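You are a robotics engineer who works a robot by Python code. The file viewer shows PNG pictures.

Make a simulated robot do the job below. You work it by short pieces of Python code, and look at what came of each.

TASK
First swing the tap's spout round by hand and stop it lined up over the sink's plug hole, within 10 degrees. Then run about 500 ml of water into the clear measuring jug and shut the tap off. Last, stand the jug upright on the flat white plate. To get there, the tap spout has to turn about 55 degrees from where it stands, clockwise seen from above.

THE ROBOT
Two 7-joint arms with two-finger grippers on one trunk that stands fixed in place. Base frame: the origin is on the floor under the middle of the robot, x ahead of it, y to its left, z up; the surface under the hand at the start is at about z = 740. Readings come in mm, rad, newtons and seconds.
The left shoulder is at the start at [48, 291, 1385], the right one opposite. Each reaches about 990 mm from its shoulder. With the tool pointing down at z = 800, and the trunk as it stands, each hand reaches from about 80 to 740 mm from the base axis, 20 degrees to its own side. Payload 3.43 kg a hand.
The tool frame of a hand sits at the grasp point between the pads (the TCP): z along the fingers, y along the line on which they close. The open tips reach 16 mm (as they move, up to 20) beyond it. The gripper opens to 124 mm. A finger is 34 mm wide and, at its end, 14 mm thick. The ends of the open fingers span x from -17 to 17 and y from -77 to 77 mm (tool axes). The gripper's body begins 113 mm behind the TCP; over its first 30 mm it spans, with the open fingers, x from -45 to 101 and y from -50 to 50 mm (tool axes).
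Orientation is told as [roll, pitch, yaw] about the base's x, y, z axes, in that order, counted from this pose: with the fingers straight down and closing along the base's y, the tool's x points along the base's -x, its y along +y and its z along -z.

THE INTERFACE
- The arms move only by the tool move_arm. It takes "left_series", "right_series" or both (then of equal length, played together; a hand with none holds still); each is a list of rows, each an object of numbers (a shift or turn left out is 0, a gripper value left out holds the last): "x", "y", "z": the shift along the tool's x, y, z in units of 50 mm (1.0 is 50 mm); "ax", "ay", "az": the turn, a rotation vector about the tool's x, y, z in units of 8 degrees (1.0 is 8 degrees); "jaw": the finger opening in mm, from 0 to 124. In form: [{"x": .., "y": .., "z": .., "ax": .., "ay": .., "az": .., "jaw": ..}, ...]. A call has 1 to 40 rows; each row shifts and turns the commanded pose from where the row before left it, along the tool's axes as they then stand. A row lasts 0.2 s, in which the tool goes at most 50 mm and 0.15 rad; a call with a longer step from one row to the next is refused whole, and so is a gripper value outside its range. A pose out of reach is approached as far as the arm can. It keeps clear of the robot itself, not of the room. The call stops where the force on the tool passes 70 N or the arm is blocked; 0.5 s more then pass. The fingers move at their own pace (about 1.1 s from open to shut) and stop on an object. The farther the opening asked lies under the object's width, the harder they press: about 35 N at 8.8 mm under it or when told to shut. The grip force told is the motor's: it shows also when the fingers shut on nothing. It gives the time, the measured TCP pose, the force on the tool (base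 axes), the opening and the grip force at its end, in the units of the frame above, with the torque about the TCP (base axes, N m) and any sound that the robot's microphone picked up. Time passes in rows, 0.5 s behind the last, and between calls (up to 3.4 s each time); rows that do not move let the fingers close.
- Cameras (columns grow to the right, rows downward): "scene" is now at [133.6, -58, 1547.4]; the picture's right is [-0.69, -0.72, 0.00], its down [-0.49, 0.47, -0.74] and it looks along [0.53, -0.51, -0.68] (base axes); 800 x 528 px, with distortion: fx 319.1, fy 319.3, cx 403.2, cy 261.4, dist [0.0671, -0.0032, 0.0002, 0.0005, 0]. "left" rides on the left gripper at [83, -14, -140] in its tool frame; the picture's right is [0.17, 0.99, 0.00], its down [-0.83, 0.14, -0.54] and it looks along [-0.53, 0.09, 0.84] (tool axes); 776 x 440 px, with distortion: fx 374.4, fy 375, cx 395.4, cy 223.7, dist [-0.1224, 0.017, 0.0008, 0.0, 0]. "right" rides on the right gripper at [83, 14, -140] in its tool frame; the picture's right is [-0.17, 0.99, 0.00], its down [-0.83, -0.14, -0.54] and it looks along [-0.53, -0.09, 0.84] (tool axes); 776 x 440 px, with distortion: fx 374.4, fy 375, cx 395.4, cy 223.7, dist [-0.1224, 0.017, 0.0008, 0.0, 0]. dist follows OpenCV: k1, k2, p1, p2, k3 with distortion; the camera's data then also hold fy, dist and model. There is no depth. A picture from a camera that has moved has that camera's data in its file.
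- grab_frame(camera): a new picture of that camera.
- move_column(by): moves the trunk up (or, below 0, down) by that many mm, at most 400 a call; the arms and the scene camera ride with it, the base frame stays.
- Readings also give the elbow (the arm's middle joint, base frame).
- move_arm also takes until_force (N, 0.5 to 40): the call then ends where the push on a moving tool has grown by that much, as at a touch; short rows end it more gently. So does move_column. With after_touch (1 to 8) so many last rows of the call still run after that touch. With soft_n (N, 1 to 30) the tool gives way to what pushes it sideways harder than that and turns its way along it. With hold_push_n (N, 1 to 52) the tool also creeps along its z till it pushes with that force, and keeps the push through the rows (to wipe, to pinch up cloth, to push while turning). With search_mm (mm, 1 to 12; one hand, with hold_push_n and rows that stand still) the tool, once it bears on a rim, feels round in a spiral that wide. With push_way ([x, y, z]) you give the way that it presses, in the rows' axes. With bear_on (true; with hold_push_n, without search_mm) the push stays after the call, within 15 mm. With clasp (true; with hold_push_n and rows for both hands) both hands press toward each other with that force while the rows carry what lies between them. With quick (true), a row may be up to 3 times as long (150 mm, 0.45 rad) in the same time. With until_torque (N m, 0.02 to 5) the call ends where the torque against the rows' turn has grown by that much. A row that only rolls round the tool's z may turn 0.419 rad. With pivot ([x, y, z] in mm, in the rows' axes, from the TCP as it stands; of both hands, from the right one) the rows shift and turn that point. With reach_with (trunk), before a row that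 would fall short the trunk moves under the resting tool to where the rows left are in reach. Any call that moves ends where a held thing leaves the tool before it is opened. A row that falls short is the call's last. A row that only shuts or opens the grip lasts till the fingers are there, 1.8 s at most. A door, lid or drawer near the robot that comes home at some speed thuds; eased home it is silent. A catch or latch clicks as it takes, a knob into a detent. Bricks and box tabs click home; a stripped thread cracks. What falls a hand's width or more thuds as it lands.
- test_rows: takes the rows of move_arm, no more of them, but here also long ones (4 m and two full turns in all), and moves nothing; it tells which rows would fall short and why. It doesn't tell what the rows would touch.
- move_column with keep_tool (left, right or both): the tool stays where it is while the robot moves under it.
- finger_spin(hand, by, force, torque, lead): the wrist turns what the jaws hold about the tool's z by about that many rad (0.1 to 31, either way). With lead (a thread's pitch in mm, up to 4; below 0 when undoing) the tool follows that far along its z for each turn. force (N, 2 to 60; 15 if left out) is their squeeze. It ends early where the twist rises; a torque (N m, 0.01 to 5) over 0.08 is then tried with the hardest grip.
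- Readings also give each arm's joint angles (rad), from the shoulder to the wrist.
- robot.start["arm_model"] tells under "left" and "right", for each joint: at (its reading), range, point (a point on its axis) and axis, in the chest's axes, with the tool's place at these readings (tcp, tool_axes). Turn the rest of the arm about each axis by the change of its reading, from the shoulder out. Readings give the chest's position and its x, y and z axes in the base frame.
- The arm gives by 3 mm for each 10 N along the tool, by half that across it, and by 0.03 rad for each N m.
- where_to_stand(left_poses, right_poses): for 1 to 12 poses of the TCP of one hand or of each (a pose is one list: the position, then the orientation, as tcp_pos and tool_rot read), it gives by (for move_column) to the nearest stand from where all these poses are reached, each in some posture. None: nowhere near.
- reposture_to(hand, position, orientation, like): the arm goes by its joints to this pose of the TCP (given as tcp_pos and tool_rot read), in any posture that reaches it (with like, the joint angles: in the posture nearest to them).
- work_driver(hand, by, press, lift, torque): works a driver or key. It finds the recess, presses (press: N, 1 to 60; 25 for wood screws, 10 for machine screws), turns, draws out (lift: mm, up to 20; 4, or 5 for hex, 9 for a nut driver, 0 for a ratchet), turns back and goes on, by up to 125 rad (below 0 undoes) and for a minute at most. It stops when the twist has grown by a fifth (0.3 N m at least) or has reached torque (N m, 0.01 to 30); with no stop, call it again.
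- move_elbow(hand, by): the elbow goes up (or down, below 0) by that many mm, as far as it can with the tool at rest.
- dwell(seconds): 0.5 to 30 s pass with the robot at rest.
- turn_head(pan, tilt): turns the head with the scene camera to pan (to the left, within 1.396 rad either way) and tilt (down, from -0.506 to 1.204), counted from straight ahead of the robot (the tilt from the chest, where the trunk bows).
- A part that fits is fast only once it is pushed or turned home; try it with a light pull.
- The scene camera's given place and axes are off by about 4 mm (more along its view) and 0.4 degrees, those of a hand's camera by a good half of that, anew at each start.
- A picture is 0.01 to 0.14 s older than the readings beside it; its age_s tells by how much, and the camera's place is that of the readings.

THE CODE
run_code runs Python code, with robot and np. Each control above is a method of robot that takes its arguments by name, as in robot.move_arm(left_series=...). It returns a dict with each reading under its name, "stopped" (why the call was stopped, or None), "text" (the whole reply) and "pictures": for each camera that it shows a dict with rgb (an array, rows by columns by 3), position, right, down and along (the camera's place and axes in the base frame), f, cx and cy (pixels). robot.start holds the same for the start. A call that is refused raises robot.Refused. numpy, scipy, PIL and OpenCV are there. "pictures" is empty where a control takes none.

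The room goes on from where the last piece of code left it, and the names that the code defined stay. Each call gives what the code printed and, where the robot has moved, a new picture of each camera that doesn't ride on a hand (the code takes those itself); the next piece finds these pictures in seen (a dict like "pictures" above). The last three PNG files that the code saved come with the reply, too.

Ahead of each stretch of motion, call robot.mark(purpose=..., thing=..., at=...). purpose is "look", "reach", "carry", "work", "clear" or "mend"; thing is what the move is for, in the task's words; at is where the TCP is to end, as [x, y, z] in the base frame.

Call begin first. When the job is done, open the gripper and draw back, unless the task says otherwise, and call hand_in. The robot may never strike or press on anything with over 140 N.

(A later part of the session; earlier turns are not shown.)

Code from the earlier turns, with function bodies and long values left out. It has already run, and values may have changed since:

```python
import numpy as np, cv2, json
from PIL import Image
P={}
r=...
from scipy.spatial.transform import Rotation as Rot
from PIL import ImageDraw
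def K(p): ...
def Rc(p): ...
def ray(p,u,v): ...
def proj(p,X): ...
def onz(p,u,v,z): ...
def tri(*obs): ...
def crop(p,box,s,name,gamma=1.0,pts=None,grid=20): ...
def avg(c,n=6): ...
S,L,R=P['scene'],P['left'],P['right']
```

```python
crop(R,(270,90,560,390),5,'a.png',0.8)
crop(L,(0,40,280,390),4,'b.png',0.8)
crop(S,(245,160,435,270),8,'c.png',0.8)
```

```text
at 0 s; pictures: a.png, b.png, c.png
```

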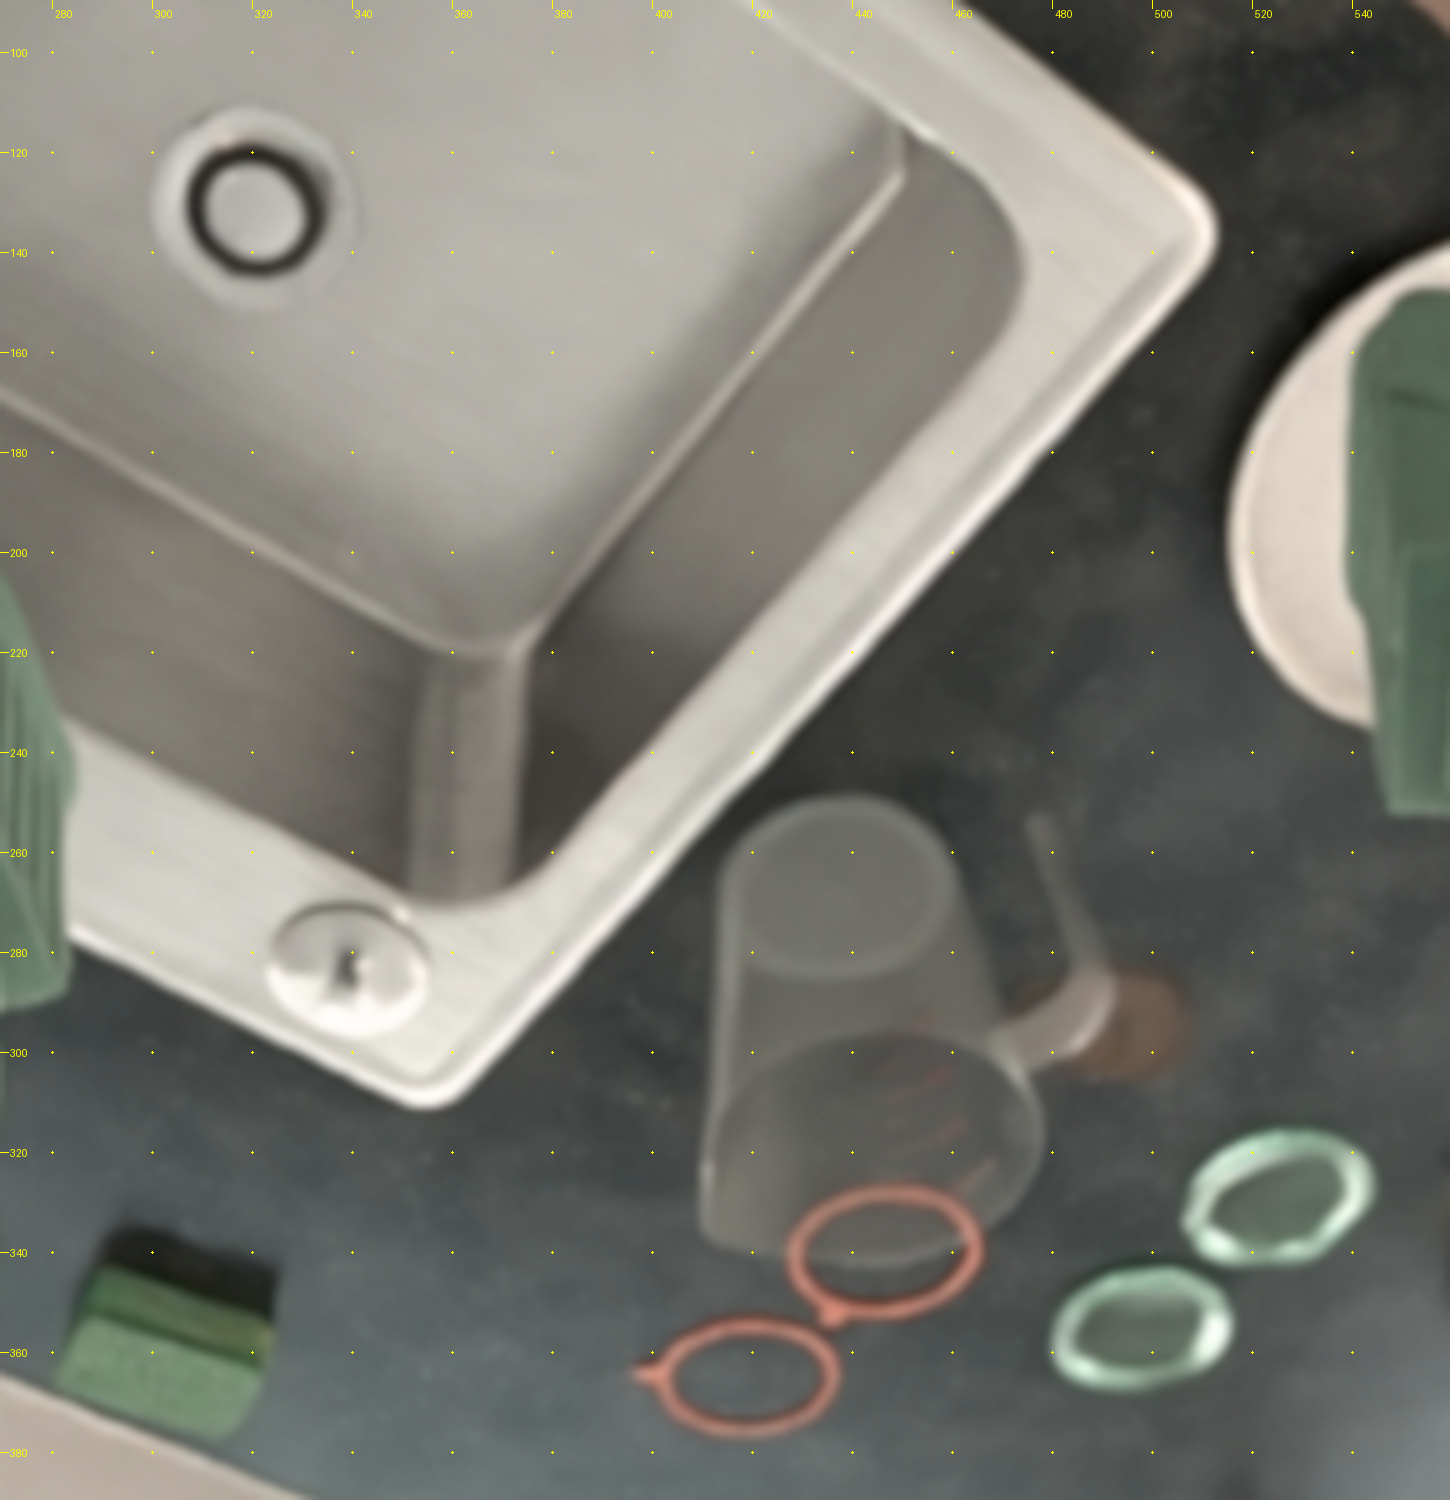

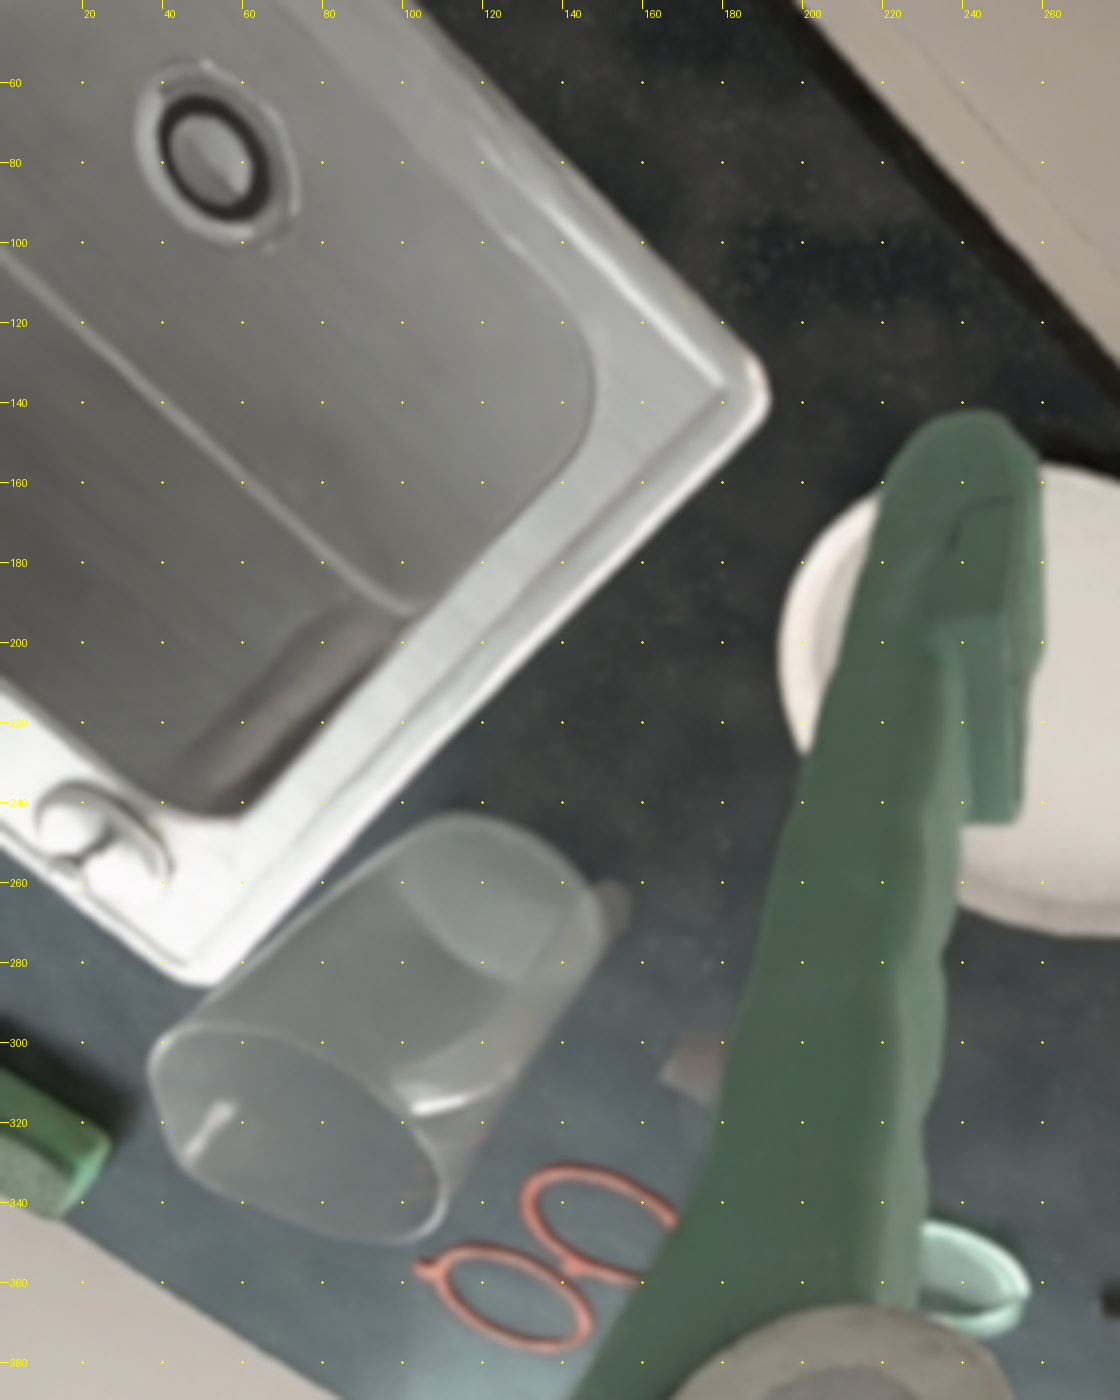

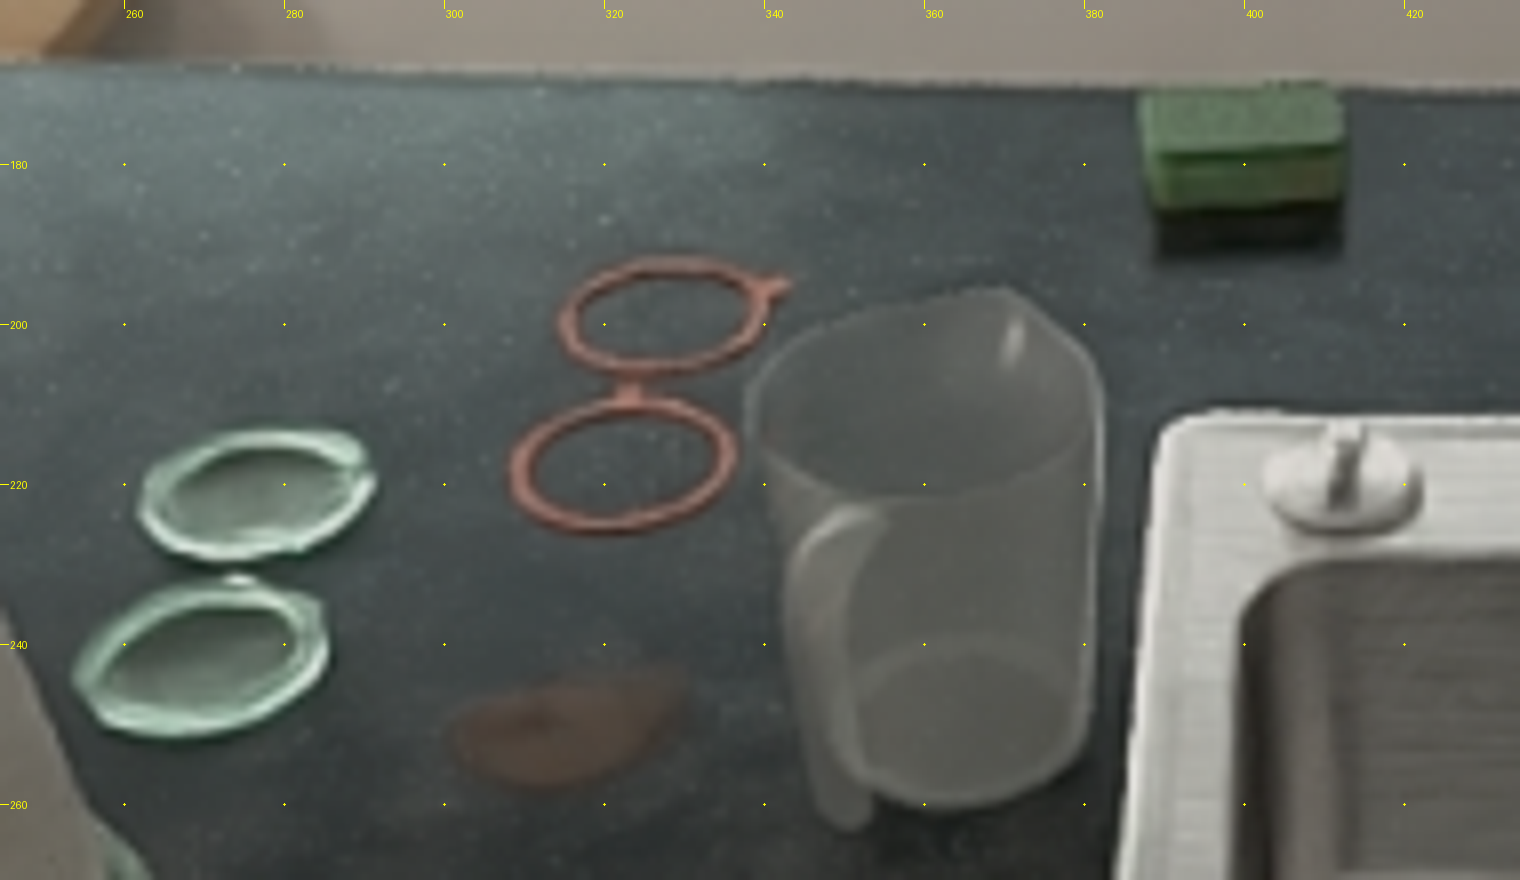

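```python
from scipy.optimize import least_squares
obs={
'drain':{'S':(469.8,300.5),'L':(52.5,79),'R':(320.5,131.5)},
'tab':{'S':(342.5,195),'L':(103.8,356.3),'R':(397,364.3)},
'joint':{'S':(323,208.5),'L':(142.8,355.5),'R':(436,352.6)},
'ring1':{'S':(327.4,198.8),'L':(127.5,364),'R':(419,365)},
'ring2':{'S':(322.3,217.3),'R':(446.5,339.8)},
'g1':{'S':(276.4,221.3),'R':(497.8,355)},
'g2':{'S':(269.6,242),'R':(525.3,329)},
'FL':{'S':(380.7,334),'L':(191.5,138.5),'R':(512.8,136)},
'BL':{'S':(390.8,212.7),'L':(47.5,285.3),'R':(354.5,311)},
'plug':{'S':(412.2,219.5),'L':(25,250),'R':(339,283.5)},
'jb':{'S':(364.5,249.7),'L':(124,264),'R':(437,267)},
'jsp':{'S':(370,195.5),'L':(45,330.5),'R':(410.3,337)},
'htip':{'S':(350.3,262),'L':(153.5,262),'R':(476.5,253)},
'lt':{'S':(499,177.5),'R':(191.2,278)},
'lb':{'S':(491.7,203),'R':(215,247)},
'red':{'S':(490,209.6),'R':(222.5,237)},
}
C0={'S':S,'L':L,'R':R}
def corr(p,c):
    q=dict(p); M=Rc(p)
    q['position']=np.array(p['position'])+M.T@c[:3]
    M2=Rot.from_rotvec(c[3:]).as_matrix()@M
    q['right'],q['down'],q['along']=M2; return q
names=list(obs)
X0=np.array([tri(*[(C0[c],*uv) for c,uv in obs[n].items()])[0] for n in names])
sig={'S':np.array([3,3,5,.005,.005,.005]),'L':np.array([1.6,1.6,2.5,.003,.003,.003]),'R':np.array([1.6,1.6,2.5,.003,.003,.003])}
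def res(x):
    cs={k:x[6*i:6*i+6] for i,k in enumerate('SLR')}; X=x[18:].reshape(-1,3)
    cam={k:corr(C0[k],cs[k]) for k in cs}; r=[cs[k]/sig[k] for k in cs]
    for n,Xi in zip(names,X):
        for c,uv in obs[n].items(): r.append((proj(cam[c],Xi)[0]-uv)/0.5)
    return np.concatenate(r)
sol=least_squares(res,np.r_[np.zeros(18),X0.ravel()],x_scale=np.r_[np.tile([1,1,1,.001,.001,.001],3),np.ones(X0.size)],loss='soft_l1')
CC={k:sol.x[6*i:6*i+6] for i,k in enumerate('SLR')}
np.set_printoptions(suppress=True,precision=3,linewidth=150)
print(CC, sol.cost)
for n,Xi in zip(names,sol.x[18:].reshape(-1,3)): print(n,Xi.round(1))
S1,L1,R1=[corr(C0[k],CC[k]) for k in 'SLR']
```

```text
{'S': array([0.679, 0.96 , 7.854, 0.007, 0.   , 0.001]), 'L': array([ 0.596,  0.324, -3.617,  0.002,  0.002,  0.003]), 'R': array([-0.232,  0.078,  1.481, -0.001,  0.   , -0.002])} 13.846544108200964
drain [ 472.7 -676.6  747.8]
tab [1037.8 -608.2  915. ]
joint [1008.8 -506.   914.6]
ring1 [1051.3 -553.6  914.8]
ring2 [ 963.8 -476.   916.9]
g1 [1043.8 -354.3  918.5]
g2 [ 960.  -288.6  918.5]
FL [ 483.4 -319.   913.9]
BL [ 834.1 -670.3  914.1]
plug [ 745.7 -682.9  918.1]
jb [ 736.9 -475.1  917.9]
jsp [ 774.6 -540.3 1057.1]
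htip [ 696.7 -397.1  943.6]
lt [ 568.7 -863.7 1072.5]
lb [ 571.3 -859.7  985.7]
red [ 563.7 -848.2  968.7]
at 0 s; pictures: none, as the robot has not moved
```

```python
bdir=np.array([1,-1,0])/2**.5; rdir=np.array([-1,-1,0])/2**.5; Z=np.array([0,0,1.])
def br(X): X=np.array(X); return np.array([X@bdir,X@rdir,X[2]]).round(1)
tb=onz(S1,468.9,219.3,917); print('tap base',tb,br(tb)); print('drain',br([472.7,-676.6,747.8]))
for n,Xi in zip(names,sol.x[18:].reshape(-1,3)): print(n,br(Xi))
print('BR',br(onz(S1,547,213.5,914)),br(onz(R1,127,191,914)))
print('bowl top: back',br(onz(S1,470,229.5,914)),'front',br(onz(S1,470,324,914)),'left',br(onz(S1,397.5,280,914)),'right',br(onz(S1,565,270,914)))
print('floor back',br(onz(S1,470,269.5,748)),'right',br(onz(S1,538,302,748)),'left',br(onz(R1,412,168,748)))
print('counter front',br(onz(S1,440,374.5,912)),br(onz(S1,280,372,912)),'back',br(onz(S1,450,171,912)))
# spout model
sS=[(473.6,198),(476.3,180),(479,160),(484,140),(492,126),(503,117),(530,116.5),(540,122),(549,131),(554,145),(553.5,160),(549.5,173)]
sR=[(210,333),(200,350),(183,365),(163,370),(143,366),(124,353),(110,334),(102,312),(99,290),(101,268),(109,249),(121,234)]
def spout_pts(base,ang,zc,rad,drop,n=200):
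    d=-bdir*np.cos(ang)+rdir*np.sin(ang)
    a=[base+Z*z for z in np.linspace(917,zc,n//2)]
    a+=[base+Z*(zc+rad*np.sin(t))+d*rad*(1-np.cos(t)) for t in np.linspace(0,np.pi,n)]
    a+=[base+d*2*rad+Z*(zc-s) for s in np.linspace(0,drop,n//4)]
    return np.array(a)
def dseg(uv,pts):
    a=uv[:-1];b=uv[1:];ab=b-a;out=[]
    for q in np.array(pts,float):
        t=np.clip(((q-a)*ab).sum(1)/((ab*ab).sum(1)+1e-12),0,1);out.append(np.min(np.linalg.norm(a+t[:,None]*ab-q,axis=1)))
    return np.array(out)
def rs(x):
    base=bdir*x[0]+rdir*x[1]; pts=spout_pts(base,*x[2:])
    return np.r_[dseg(proj(S1,pts),sS),dseg(proj(R1,pts),sR),2*(proj(S1,base+Z*917)[0]-(468.9,219.3)),proj(S1,pts[-1])[0]-(546.8,180),proj(R1,pts[-1])[0]-(140,222)]
so=least_squares(rs,[br(tb)[0],br(tb)[1],0.96,1170,95,50],x_scale=[1,1,.01,1,1,1]); print(so.x,np.degrees(so.x[2]),so.fun.round(1))
pts=spout_pts(bdir*so.x[0]+rdir*so.x[1],*so.x[2:],n=24)
crop(S,(440,100,580,240),8,'a.png',0.8,proj(S1,pts)); crop(R,(70,190,290,400),5,'b.png',0.8,proj(R1,pts))
for uv in [(499,177.5),(491.7,203),(494,206.5),(487,206.3),(478,206)]:
    o,d=ray(S1,*uv); t=(so.x[0]-o@bdir)/(d@bdir); print(uv,br(o+d*t))
for uv in [(191.2,278),(215,247)]:
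    o,d=ray(R1,*uv); t=(so.x[0]-o@bdir)/(d@bdir); print(uv,br(o+d*t))
```

```text
tap base [ 619.062 -822.758  917.   ] [1019.5  144.   917. ]
drain [812.7 144.2 747.8]
drain [812.7 144.2 747.8]
tab [1163.9 -303.8  915. ]
joint [1071.1 -355.6  914.6]
ring1 [1134.8 -352.   914.8]
ring2 [1018.1 -344.9  916.9]
g1 [ 988.6 -487.6  918.5]
g2 [ 882.8 -474.8  918.5]
FL [ 567.3 -116.3  913.9]
BL [1063.7 -115.8  914.1]
plug [1010.2  -44.4  918.1]
jb [ 857.  -185.2  917.9]
jsp [ 929.8 -165.7 1057.1]
htip [ 773.4 -211.8  943.6]
lt [1012.8  208.6 1072.5]
lb [1011.8  203.9  985.7]
red [998.4 201.1 968.7]
BR [1061.3  409.8  914. ] [1059.   404.6  914. ]
bowl top: back [967.9 141.6 914. ] front [599.2  94.4 914. ] left [738.1 -82.8 914. ] right [789.  377.3 914. ]
floor back [954.2 163.7 748. ] right [812.5 358.4 748. ] left [768.9 -63.8 748. ]
counter front [471.8  15.8 912. ] [ 470.9 -317.4  912. ] back [1363.2  109.4  912. ]
[1016.597  144.045    0.929 1167.165   95.41    43.772] 53.224720544399815 [ 0.7  0.2  0.7  0.3  0.1  1.   0.3  0.3  0.8  0.3  0.2  0.5  0.7  0.1  0.6  0.7  0.3  0.   0.   0.4  0.1  0.6  0.7  1.3  0.3  1.  -0.4  0.5 -2.7
 -2.2]
(499, 177.5) [1016.6  209.9 1070.4]
(491.7, 203) [1016.6  205.7  982.5]
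(494, 206.5) [1016.6  215.4  969.6]
(487, 206.3) [1016.6  193.3  970.1]
(478, 206) [1016.6  164.7  971. ]
(191.2, 278) [1016.6  208.8 1069.3]
(215, 247) [1016.6  204.2  980.9]
at 0 s; pictures: a.png, b.png
```

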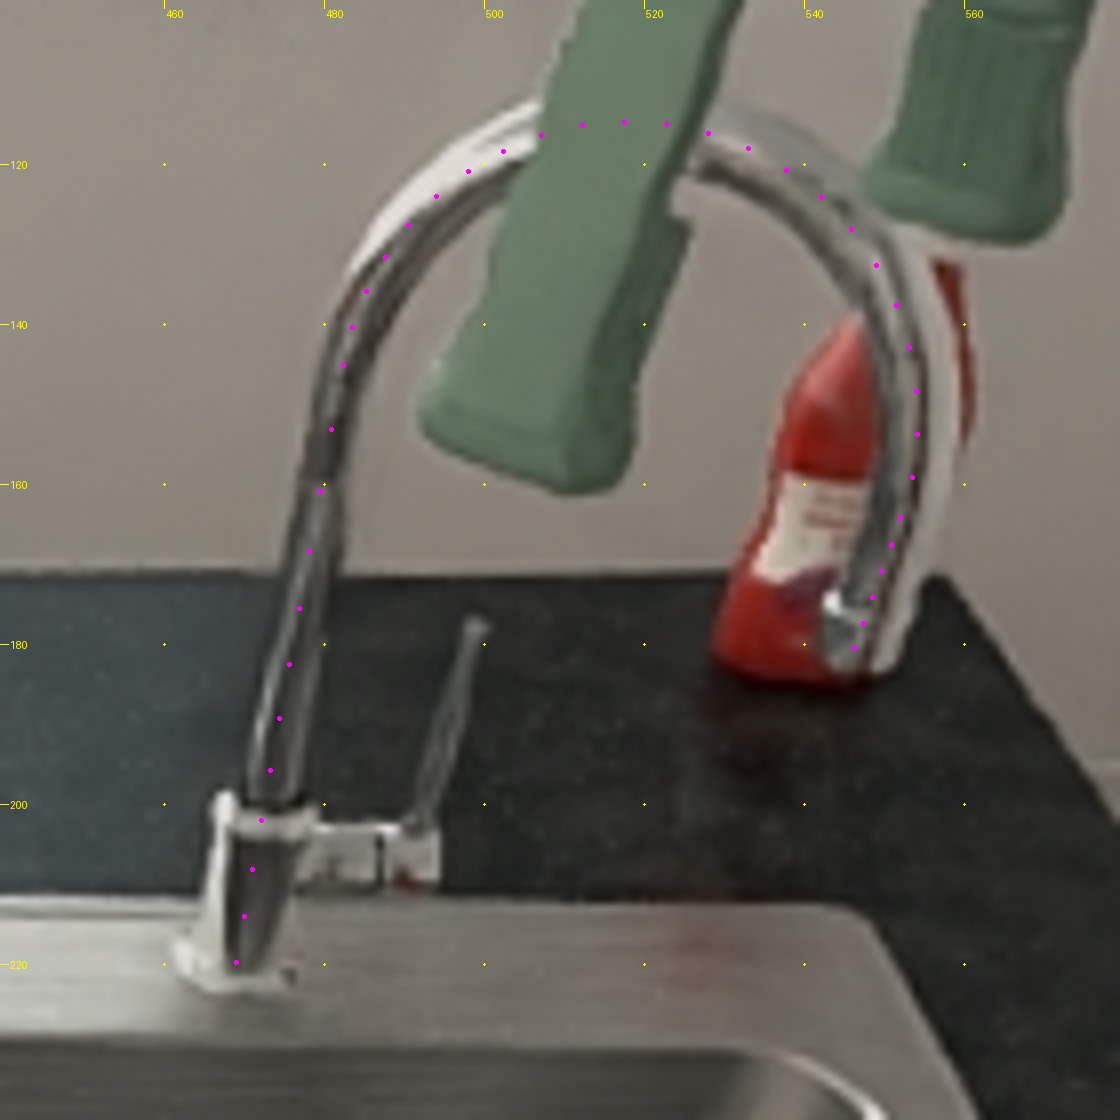

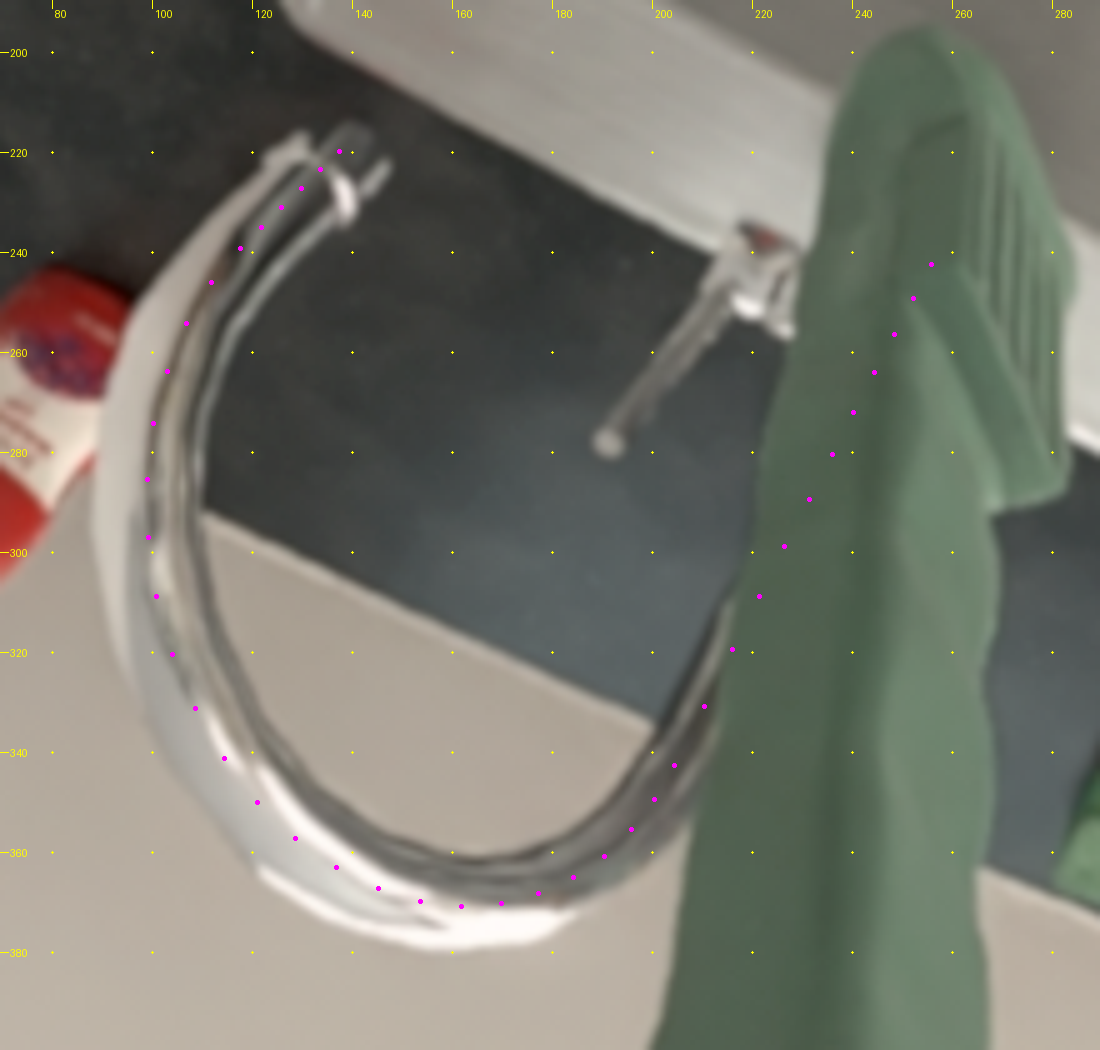

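```python
SP=so.x.copy()
def W(b,r,z): return bdir*b+rdir*r+Z*z
def circ(b,r,z,rad,n=120):
    t=np.linspace(0,2*np.pi,n); return np.array([W(b+rad*np.cos(a),r+rad*np.sin(a),z) for a in t])
rimS=[(337.7,211),(340,205),(346,200.5),(342,217.5),(350,221),(360,221.8),(370,219.5),(378,215.3),(382.3,209)]
rimL=[(37,306),(40,299.5),(50,295.5),(65,297.5),(80,303.5),(95,314),(106,327),(110.5,338),(108,347),(98,350.3),(85,349)]
rimR=[(414,313),(422,304.5),(435,298.2),(448,296),(462,298.5),(473,305),(478.3,316),(475,328),(447,343),(458,340.5)]
botS=[(352,256.5),(357,259.8),(364,260.6),(372,258.7),(378,255),(380.3,250)]
botL=[(105,245),(114,242.5),(126,245),(138,252),(147,262),(150.3,272)]
botR=[(413.5,264),(419,255.5),(428,250.3),(439,248.2),(450,250.8),(458,258),(461,265)]
def rj(x):
    top=circ(x[0],x[1],x[2],x[3]);bot=circ(x[0],x[1],914,x[4])
    return np.r_[dseg(proj(S1,top),rimS),dseg(proj(L1,top),rimL),dseg(proj(R1,top),rimR),dseg(proj(S1,bot),botS),dseg(proj(L1,bot),botL),dseg(proj(R1,bot),botR)]
sj=least_squares(rj,[857,-185,1057,58,47]); print(sj.x,np.abs(sj.fun).max()); J=sj.x
plS=[(265.5,338),(270,353),(283,365),(303,369.3),(325,365.5),(345,352),(357,336),(360,322),(355,305),(342,295),(322,292),(300,296)]
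plL=[(194,203),(198,183),(210,168),(200,227),(262,155.5),(260,272.5),(331.5,225),(320,190),(295,166),(310,263)]
plR=[(515,197),(519,175),(530,157),(520,218),(535,232),(585,133),(629,170),(615,143),(618,202)]
def rp(x):
    top=circ(*x); return np.r_[dseg(proj(S1,top),plS),dseg(proj(L1,top),plL),dseg(proj(R1,top),plR)]
sp=least_squares(rp,[590,-270,925,105]); print(sp.x,np.abs(sp.fun).max(),W(*sp.x[:3])); PL=sp.x
for n,o in {'htip':[(S1,350.3,262),(L1,153.5,262),(R1,476.5,253)],'hknee':[(S1,346.5,236),(R1,488.5,287),(L1,126,302)],'hroot':[(S1,352,224),(L1,101,313),(R1,471,300)]}.items():
    X,e=tri(*o); d=br(X)[:2]-J[:2]; print(n,br(X),e,np.linalg.norm(d),np.degrees(np.arctan2(d[1],d[0])))
R0=np.diag([-1.,1,-1])
def rpy2R(rpy): return Rot.from_euler('xyz',rpy).as_matrix()@R0
def R2rpy(M): return Rot.from_matrix(M@R0.T).as_euler('xyz')
def toolR(az,pitch,roll=0):
    # fingers point to azimuth az (deg, base), pitch deg below the horizontal; tool x (camera side) up for roll 0
    a,p=np.radians([az,pitch]); z=np.array([np.cos(a)*np.cos(p),np.sin(a)*np.cos(p),-np.sin(p)])
    x=np.array([np.cos(a)*np.sin(p),np.sin(a)*np.sin(p),np.cos(p)]); y=np.cross(z,x)
    return np.array([x,y,z]).T@Rot.from_euler('z',roll,degrees=True).as_matrix()
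def pose(X,M): return [float(v) for v in list(X)+list(R2rpy(M))]
jug=W(J[0],J[1],1000); out=W(826,144,1030)
for nm,X in [('jug',jug),('out',out),('out-30',W(815,120,1030))]:
  for az in [-45,-65,-80]:
    for pit in [0,20]:
        print(nm,az,pit,robot.where_to_stand(left_poses=[pose(X,toolR(az,pit))])['text'])
```

```text
[ 860.489 -187.743 1059.38    58.71    47.97 ] 1.0788297361701806
[ 572.453 -267.181  927.389  105.114] 1.758910670733116 [ 593.711 -215.86   927.389]
htip [ 773.  -211.7  943.8] [1.4, 0.3, 1.7] 90.70964869450363 -164.68590178068254
hknee [ 771.8 -214.6 1035.5] [2.8, 0.9, 2.3] 92.6661540540442 -163.152267561119
hroot [ 803.8 -201.2 1050.3] [0.5, 1.7, 1.4] 58.264203733272495 -166.6457359909823
code7:37: UserWarning: Gimbal lock detected. Setting third angle to zero since it is not possible to uniquely determine all angles.
  print(nm,az,pit,robot.where_to_stand(left_poses=[pose(X,toolR(az,pit))])['text'])
jug -45 0 by: None
jug -45 20 by: None
jug -65 0 by: None
jug -65 20 by: None
jug -80 0 by: None
jug -80 20 by: None
out -45 0 by: None
out -45 20 by: None
out -65 0 by: None
out -65 20 by: None
out -80 0 by: None
out -80 20 by: None
out-30 -45 0 by: None
out-30 -45 20 by: None
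out-30 -65 0 by: None
out-30 -65 20 by: None
out-30 -80 0 by: None
out-30 -80 20 by: None
at 0 s; pictures: scene
```

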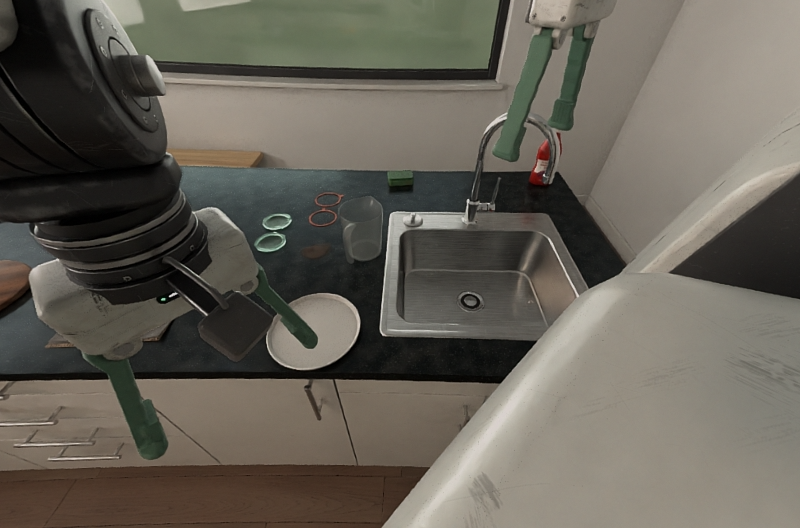

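```python
import warnings; warnings.filterwarnings('ignore')
h=W(772,-213,1005)
for az in [-30,-45]:
  for pit in [0,15,30]:
    print('L handle',az,pit,robot.where_to_stand(left_poses=[pose(h,toolR(az,pit))])['text'])
for az in [-60,-70,-80]:
  for pit in [0,15,30]:
    X=W(826,144,1050)-92*np.array([np.cos(np.radians(az)),np.sin(np.radians(az)),0])
    print('L out',az,pit,robot.where_to_stand(left_poses=[pose(X,toolR(az,pit))])['text'])
for pit in [0,20,30,45,60,75,90]:
    o=[]
    for X,az in [(h,-29),(W(J[0],J[1],1030),-29),(W(J[0],J[1],1030),-10),(W(826,144,860),-45),(W(734,144,840),-45),(W(572,-267,1035),-10),(W(572,-267,1035),-29),(W(1016,209,1055),-45)]:
        o.append(robot.where_to_stand(right_poses=[pose(X,toolR(az,pit))])['text'])
    print('R',pit,o)
```

```text
L handle -30 0 by: None
L handle -30 15 by: None
L handle -30 30 by: None
L handle -45 0 by: None
L handle -45 15 by: None
L handle -45 30 by: None
L out -60 0 by: None
L out -60 15 by: None
L out -60 30 by: None
L out -70 0 by: None
L out -70 15 by: None
L out -70 30 by: None
L out -80 0 by: None
L out -80 15 by: None
L out -80 30 by: None
R 0 ['by: 0.0', 'by: 0.0', 'by: 0.0', 'by: -100.0', 'by: 0.0', 'by: 0.0', 'by: None', 'by: -100.0']
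R 20 ['by: 0.0', 'by: 0.0', 'by: 0.0', 'by: 0.0', 'by: 0.0', 'by: 0.0', 'by: 0.0', 'by: 0.0']
R 30 ['by: 0.0', 'by: 0.0', 'by: 0.0', 'by: 0.0', 'by: 0.0', 'by: 0.0', 'by: 0.0', 'by: -100.0']
R 45 ['by: 0.0', 'by: 0.0', 'by: 0.0', 'by: 0.0', 'by: 0.0', 'by: 0.0', 'by: 0.0', 'by: -100.0']
R 60 ['by: 0.0', 'by: -100.0', 'by: -100.0', 'by: 0.0', 'by: 0.0', 'by: 0.0', 'by: 0.0', 'by: -100.0']
R 75 ['by: -100.0', 'by: -200.0', 'by: -200.0', 'by: 0.0', 'by: 0.0', 'by: 0.0', 'by: 0.0', 'by: -100.0']
R 90 ['by: -200.0', 'by: -100.0', 'by: -100.0', 'by: -100.0', 'by: 0.0', 'by: 0.0', 'by: 0.0', 'by: None']
at 0 s; pictures: scene
```

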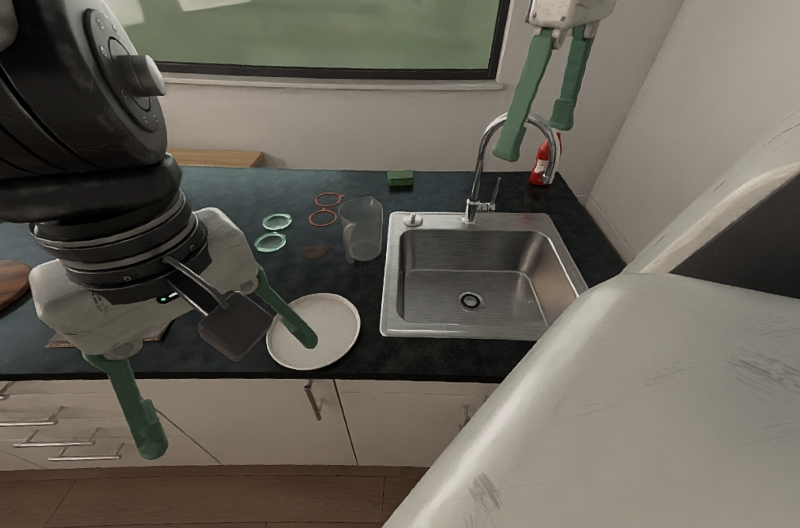

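```python
crop(S,(10,190,340,470),4,'a.png',0.6)
crop(L,(120,130,640,440),3,'b.png',0.6)
crop(S,(480,0,630,170),7,'c.png',0.7)
```

```text
at 0 s; pictures: a.png, b.png, c.png
```

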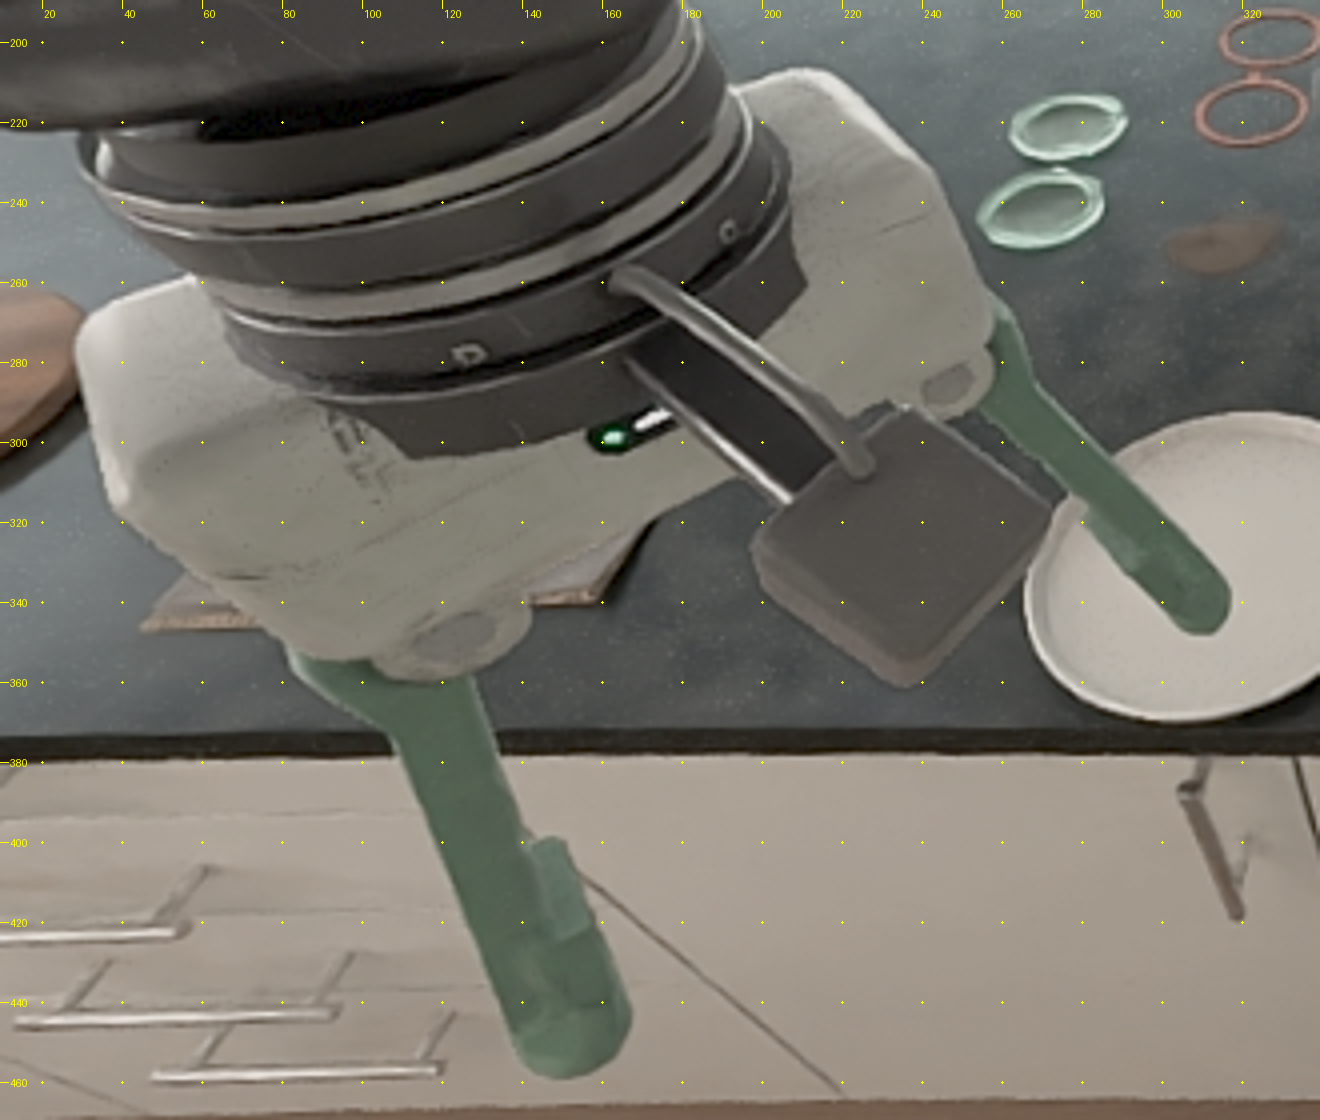

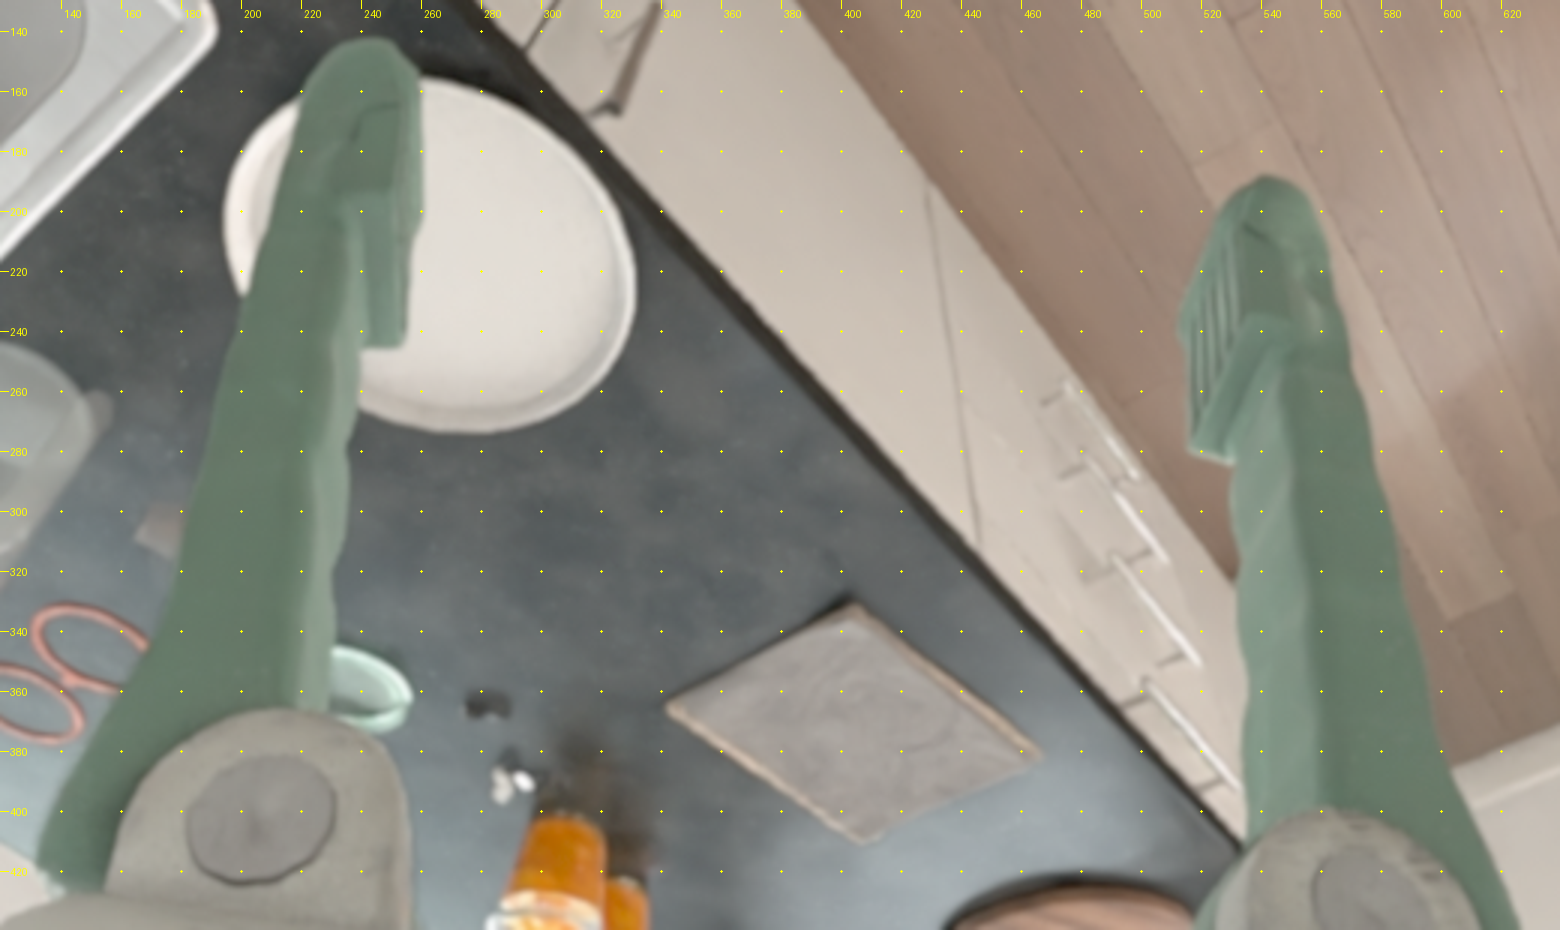

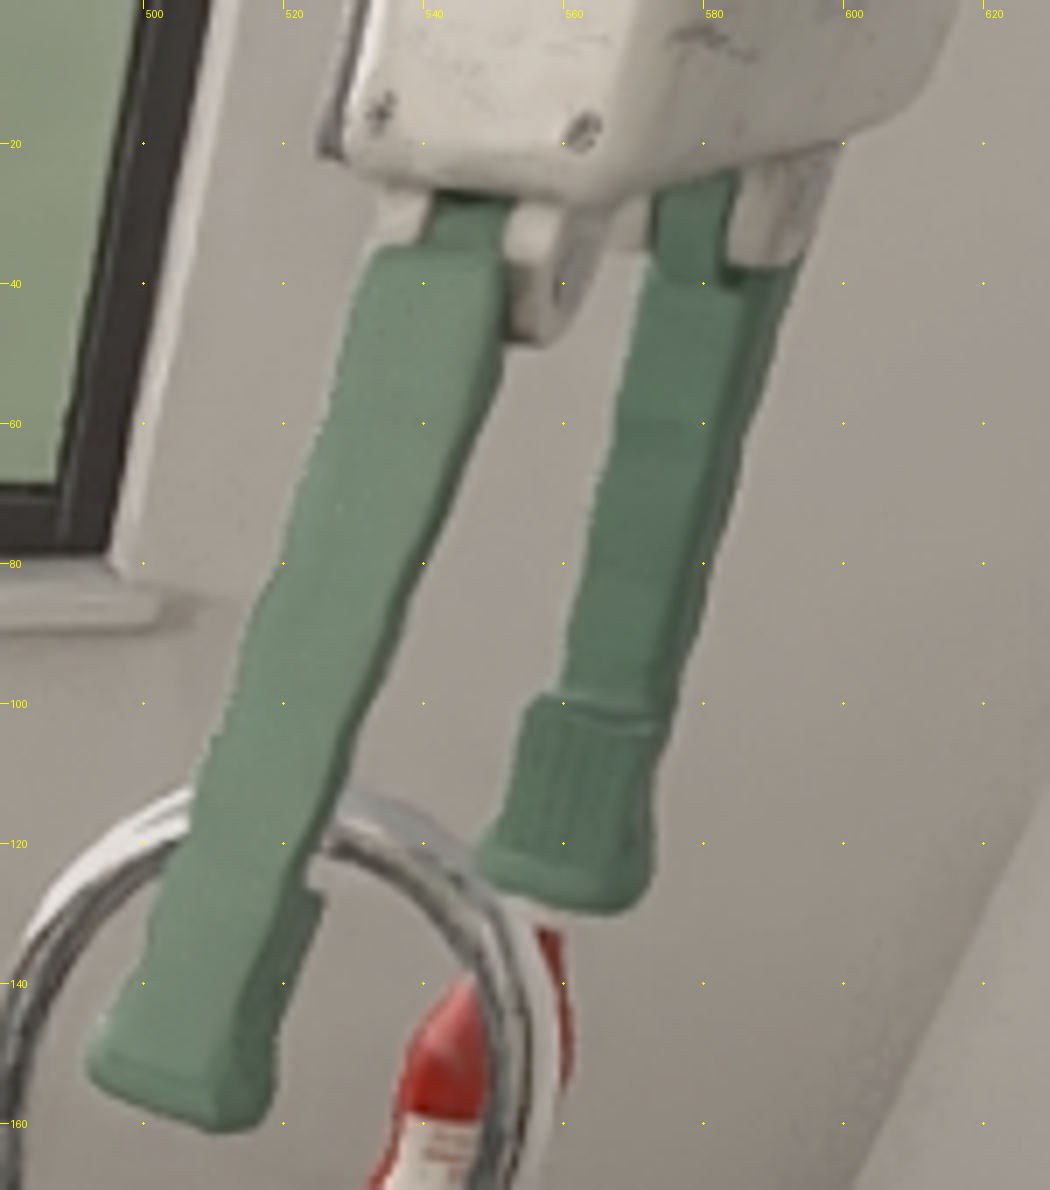

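```python
st=robot.start
ML=rpy2R(st['left_tool_rot']); XL=np.array(st['left_tcp_pos'])
def sym(p,uvm,uvp,M=ML,X=XL):
    def f(x): return np.r_[proj(p,X+M@(x*[1,-1,1]))[0]-uvm,proj(p,X+M@x)[0]-uvp]
    s=least_squares(f,np.array([10,50,-30.])); return s.x.round(1),s.fun.round(1)
print('pivot',sym(L1,(206,402),(582,432)))
print('pad top near',sym(L1,(252,194),(533,234)))
print('pad top far',sym(L1,(254,245),(517,280)))
print('pad bottom near',sym(L1,(253,163),(533,204)))
print('tip',sym(L1,(243,142),(542,188)))
print('S body corner top',sym(S1,(218,208),(29,272)))
print('S body corner low',sym(S1,(257,270),(62,336)))
print('S pivot',sym(S1,(246,285),(123,347)))
print('S padtop',sym(S1,(293,331),(155,423)), sym(S1,(281,318),(149,399)))
AM=st['arm_model']
def fk(side,q,cp,ca):
    m=AM[side]; pts=np.array(m['point'],float); ax=np.array(m['axis'],float); tcp=np.array(m['tcp'],float); T=np.array(m['tool_axes'],float).T
    for i in range(7):
        Rr=Rot.from_rotvec(ax[i]/np.linalg.norm(ax[i])*(q[i]-m['at'][i])).as_matrix(); o=pts[i].copy()
        pts[i+1:]=(pts[i+1:]-o)@Rr.T+o; ax[i+1:]=ax[i+1:]@Rr.T; tcp=Rr@(tcp-o)+o; T=Rr@T
    Cm=np.array(ca).T
    return pts@Cm.T+cp, Cm@tcp+cp, Cm@T
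for s_ in ['left','right']:
    print(fk(s_,st[s_+'_joint angles'],np.array(st['chest position']),st['chest axes']))
```

```text
pivot (array([   7.4,   42.3, -101.3]), array([ 0.2, -1.5, -0. ,  1.7]))
pad top near (array([-1.5, 64.7, -0.6]), array([ 0.1, -0.4, -0.1,  0.4]))
pad top far (array([-22.4,  61.6,  -9.7]), array([ 0. , -0.1, -0. ,  0.1]))
pad bottom near (array([-0.4, 73.5, 27.9]), array([ 0.1, -0.8, -0.1,  0.8]))
tip (array([-0.1, 86.9, 51. ]), array([ 0. , -0.3, -0.1,  0.3]))
S body corner top (array([-120.8,   68.6,  -98.4]), array([-0.3, -1. ,  0.2,  0.7]))
S body corner low (array([  -3.3,   54.5, -113.8]), array([ -5.4, -11.5,   4. ,   8.7]))
S pivot (array([-58.8,  50.7, -42.9]), array([-0.1, -0.2,  0.1,  0.2]))
S padtop (array([-56.3,  75.9,  62.7]), array([ 0.6,  1. , -0.5, -0.7])) (array([-108.2,   79.5,   87.2]), array([ 0.2,  0.3, -0.2, -0.3]))
(array([[  48.078,  215.7  , 1384.592],
       [  48.078,  290.6  , 1384.592],
       [ 139.01 ,  283.914, 1455.364],
       [ 350.927,  236.314, 1617.857],
       [ 310.034,  -32.565, 1566.358],
       [ 351.273,  -51.419, 1500.112],
       [ 351.187,  -51.449, 1445.123]]), array([ 351.028,  -51.554, 1255.144]), array([[-1.   ,  0.002, -0.001],
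       [ 0.002,  1.   , -0.001],
       [ 0.001, -0.001, -1.   ]]))
(array([[  48.078, -216.4  , 1384.592],
       [  48.078, -291.4  , 1384.592],
       [  33.3  , -363.199, 1473.731],
       [  30.02 , -528.111, 1689.092],
       [ 291.829, -441.332, 1666.779],
       [ 328.27 , -492.891, 1617.293],
       [ 328.255, -492.879, 1562.273]]), array([ 328.012, -492.84 , 1372.294]), array([[-1.   ,  0.001, -0.001],
       [ 0.001,  1.   ,  0.   ],
       [ 0.001,  0.   , -1.   ]]))
at 0 s; pictures: none, as the robot has not moved
```

```python
def tl(*o):
    X,e=tri(*o); return (ML.T@(X-XL)).round(1),e
print('piv-',tl((S1,246,285),(L1,206,402)),'piv+',tl((S1,123,347),(L1,582,432)))
print('padtop +x -',tl((S1,293,331),(L1,252,194)),' +',tl((S1,156,423),(L1,533,234)))
print('padtop -x -',tl((S1,281,318),(L1,254,245)),' +',tl((S1,149,399),(L1,517,280)))
print('padbot +x -',tl((S1,303,345),(L1,253,163)),' +',tl((S1,167,443),(L1,533,204)))
def onx(p,u,v,x):
    o,d=ray(p,u,v); o=ML.T@(o-XL); d=ML.T@d; return (o+d*(x-o[0])/d[0]).round(1)
for uv in [(243,238),(257,270),(38,310),(62,336),(29,272),(218,208)]: print(uv,onx(S1,*uv,20),onx(S1,*uv,-20))
print(proj(S1,[XL+ML@np.array([83,-14,-140.])]),proj(S,[XL+ML@np.array([83,-14,-140.])]))
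```

```text
piv- (array([   9.6,  -41.1, -103.1]), [0.3, 0.3]) piv+ (array([  15.6,   34.9, -107.1]), [1.7, 1.7])
padtop +x - (array([  8.3, -59.4, -19.9]), [1.8, 1.8])  + (array([  9.3,  54.6, -19. ]), [0.5, 0.5])
padtop -x - (array([-20.5, -60.8, -13.5]), [0.8, 0.8])  + (array([ -8.7,  51.7, -27.1]), [0.1, 0.1])
padbot +x - (array([ 14.3, -63.1,  -2. ]), [0.4, 0.4])  + (array([14., 59.,  2.]), [1.3, 1.3])
(243, 238) [  20.   -50.2 -150.4] [ -20.   -58.2 -122.6]
(257, 270) [  20.   -50.1 -120.7] [-20.  -58.  -86.8]
(38, 310) [  20.    43.5 -157.7] [ -20.    54.7 -131.4]
(62, 336) [  20.    45.7 -138.3] [ -20.    57.4 -108. ]
(29, 272) [  20.    35.1 -177.5] [ -20.    44.5 -155.2]
(218, 208) [  20.   -44.4 -176.5] [ -20.   -51.2 -154. ]
[[233.282 338.054]] [[242.025 338.645]]
at 0 s; pictures: none, as the robot has not moved
```

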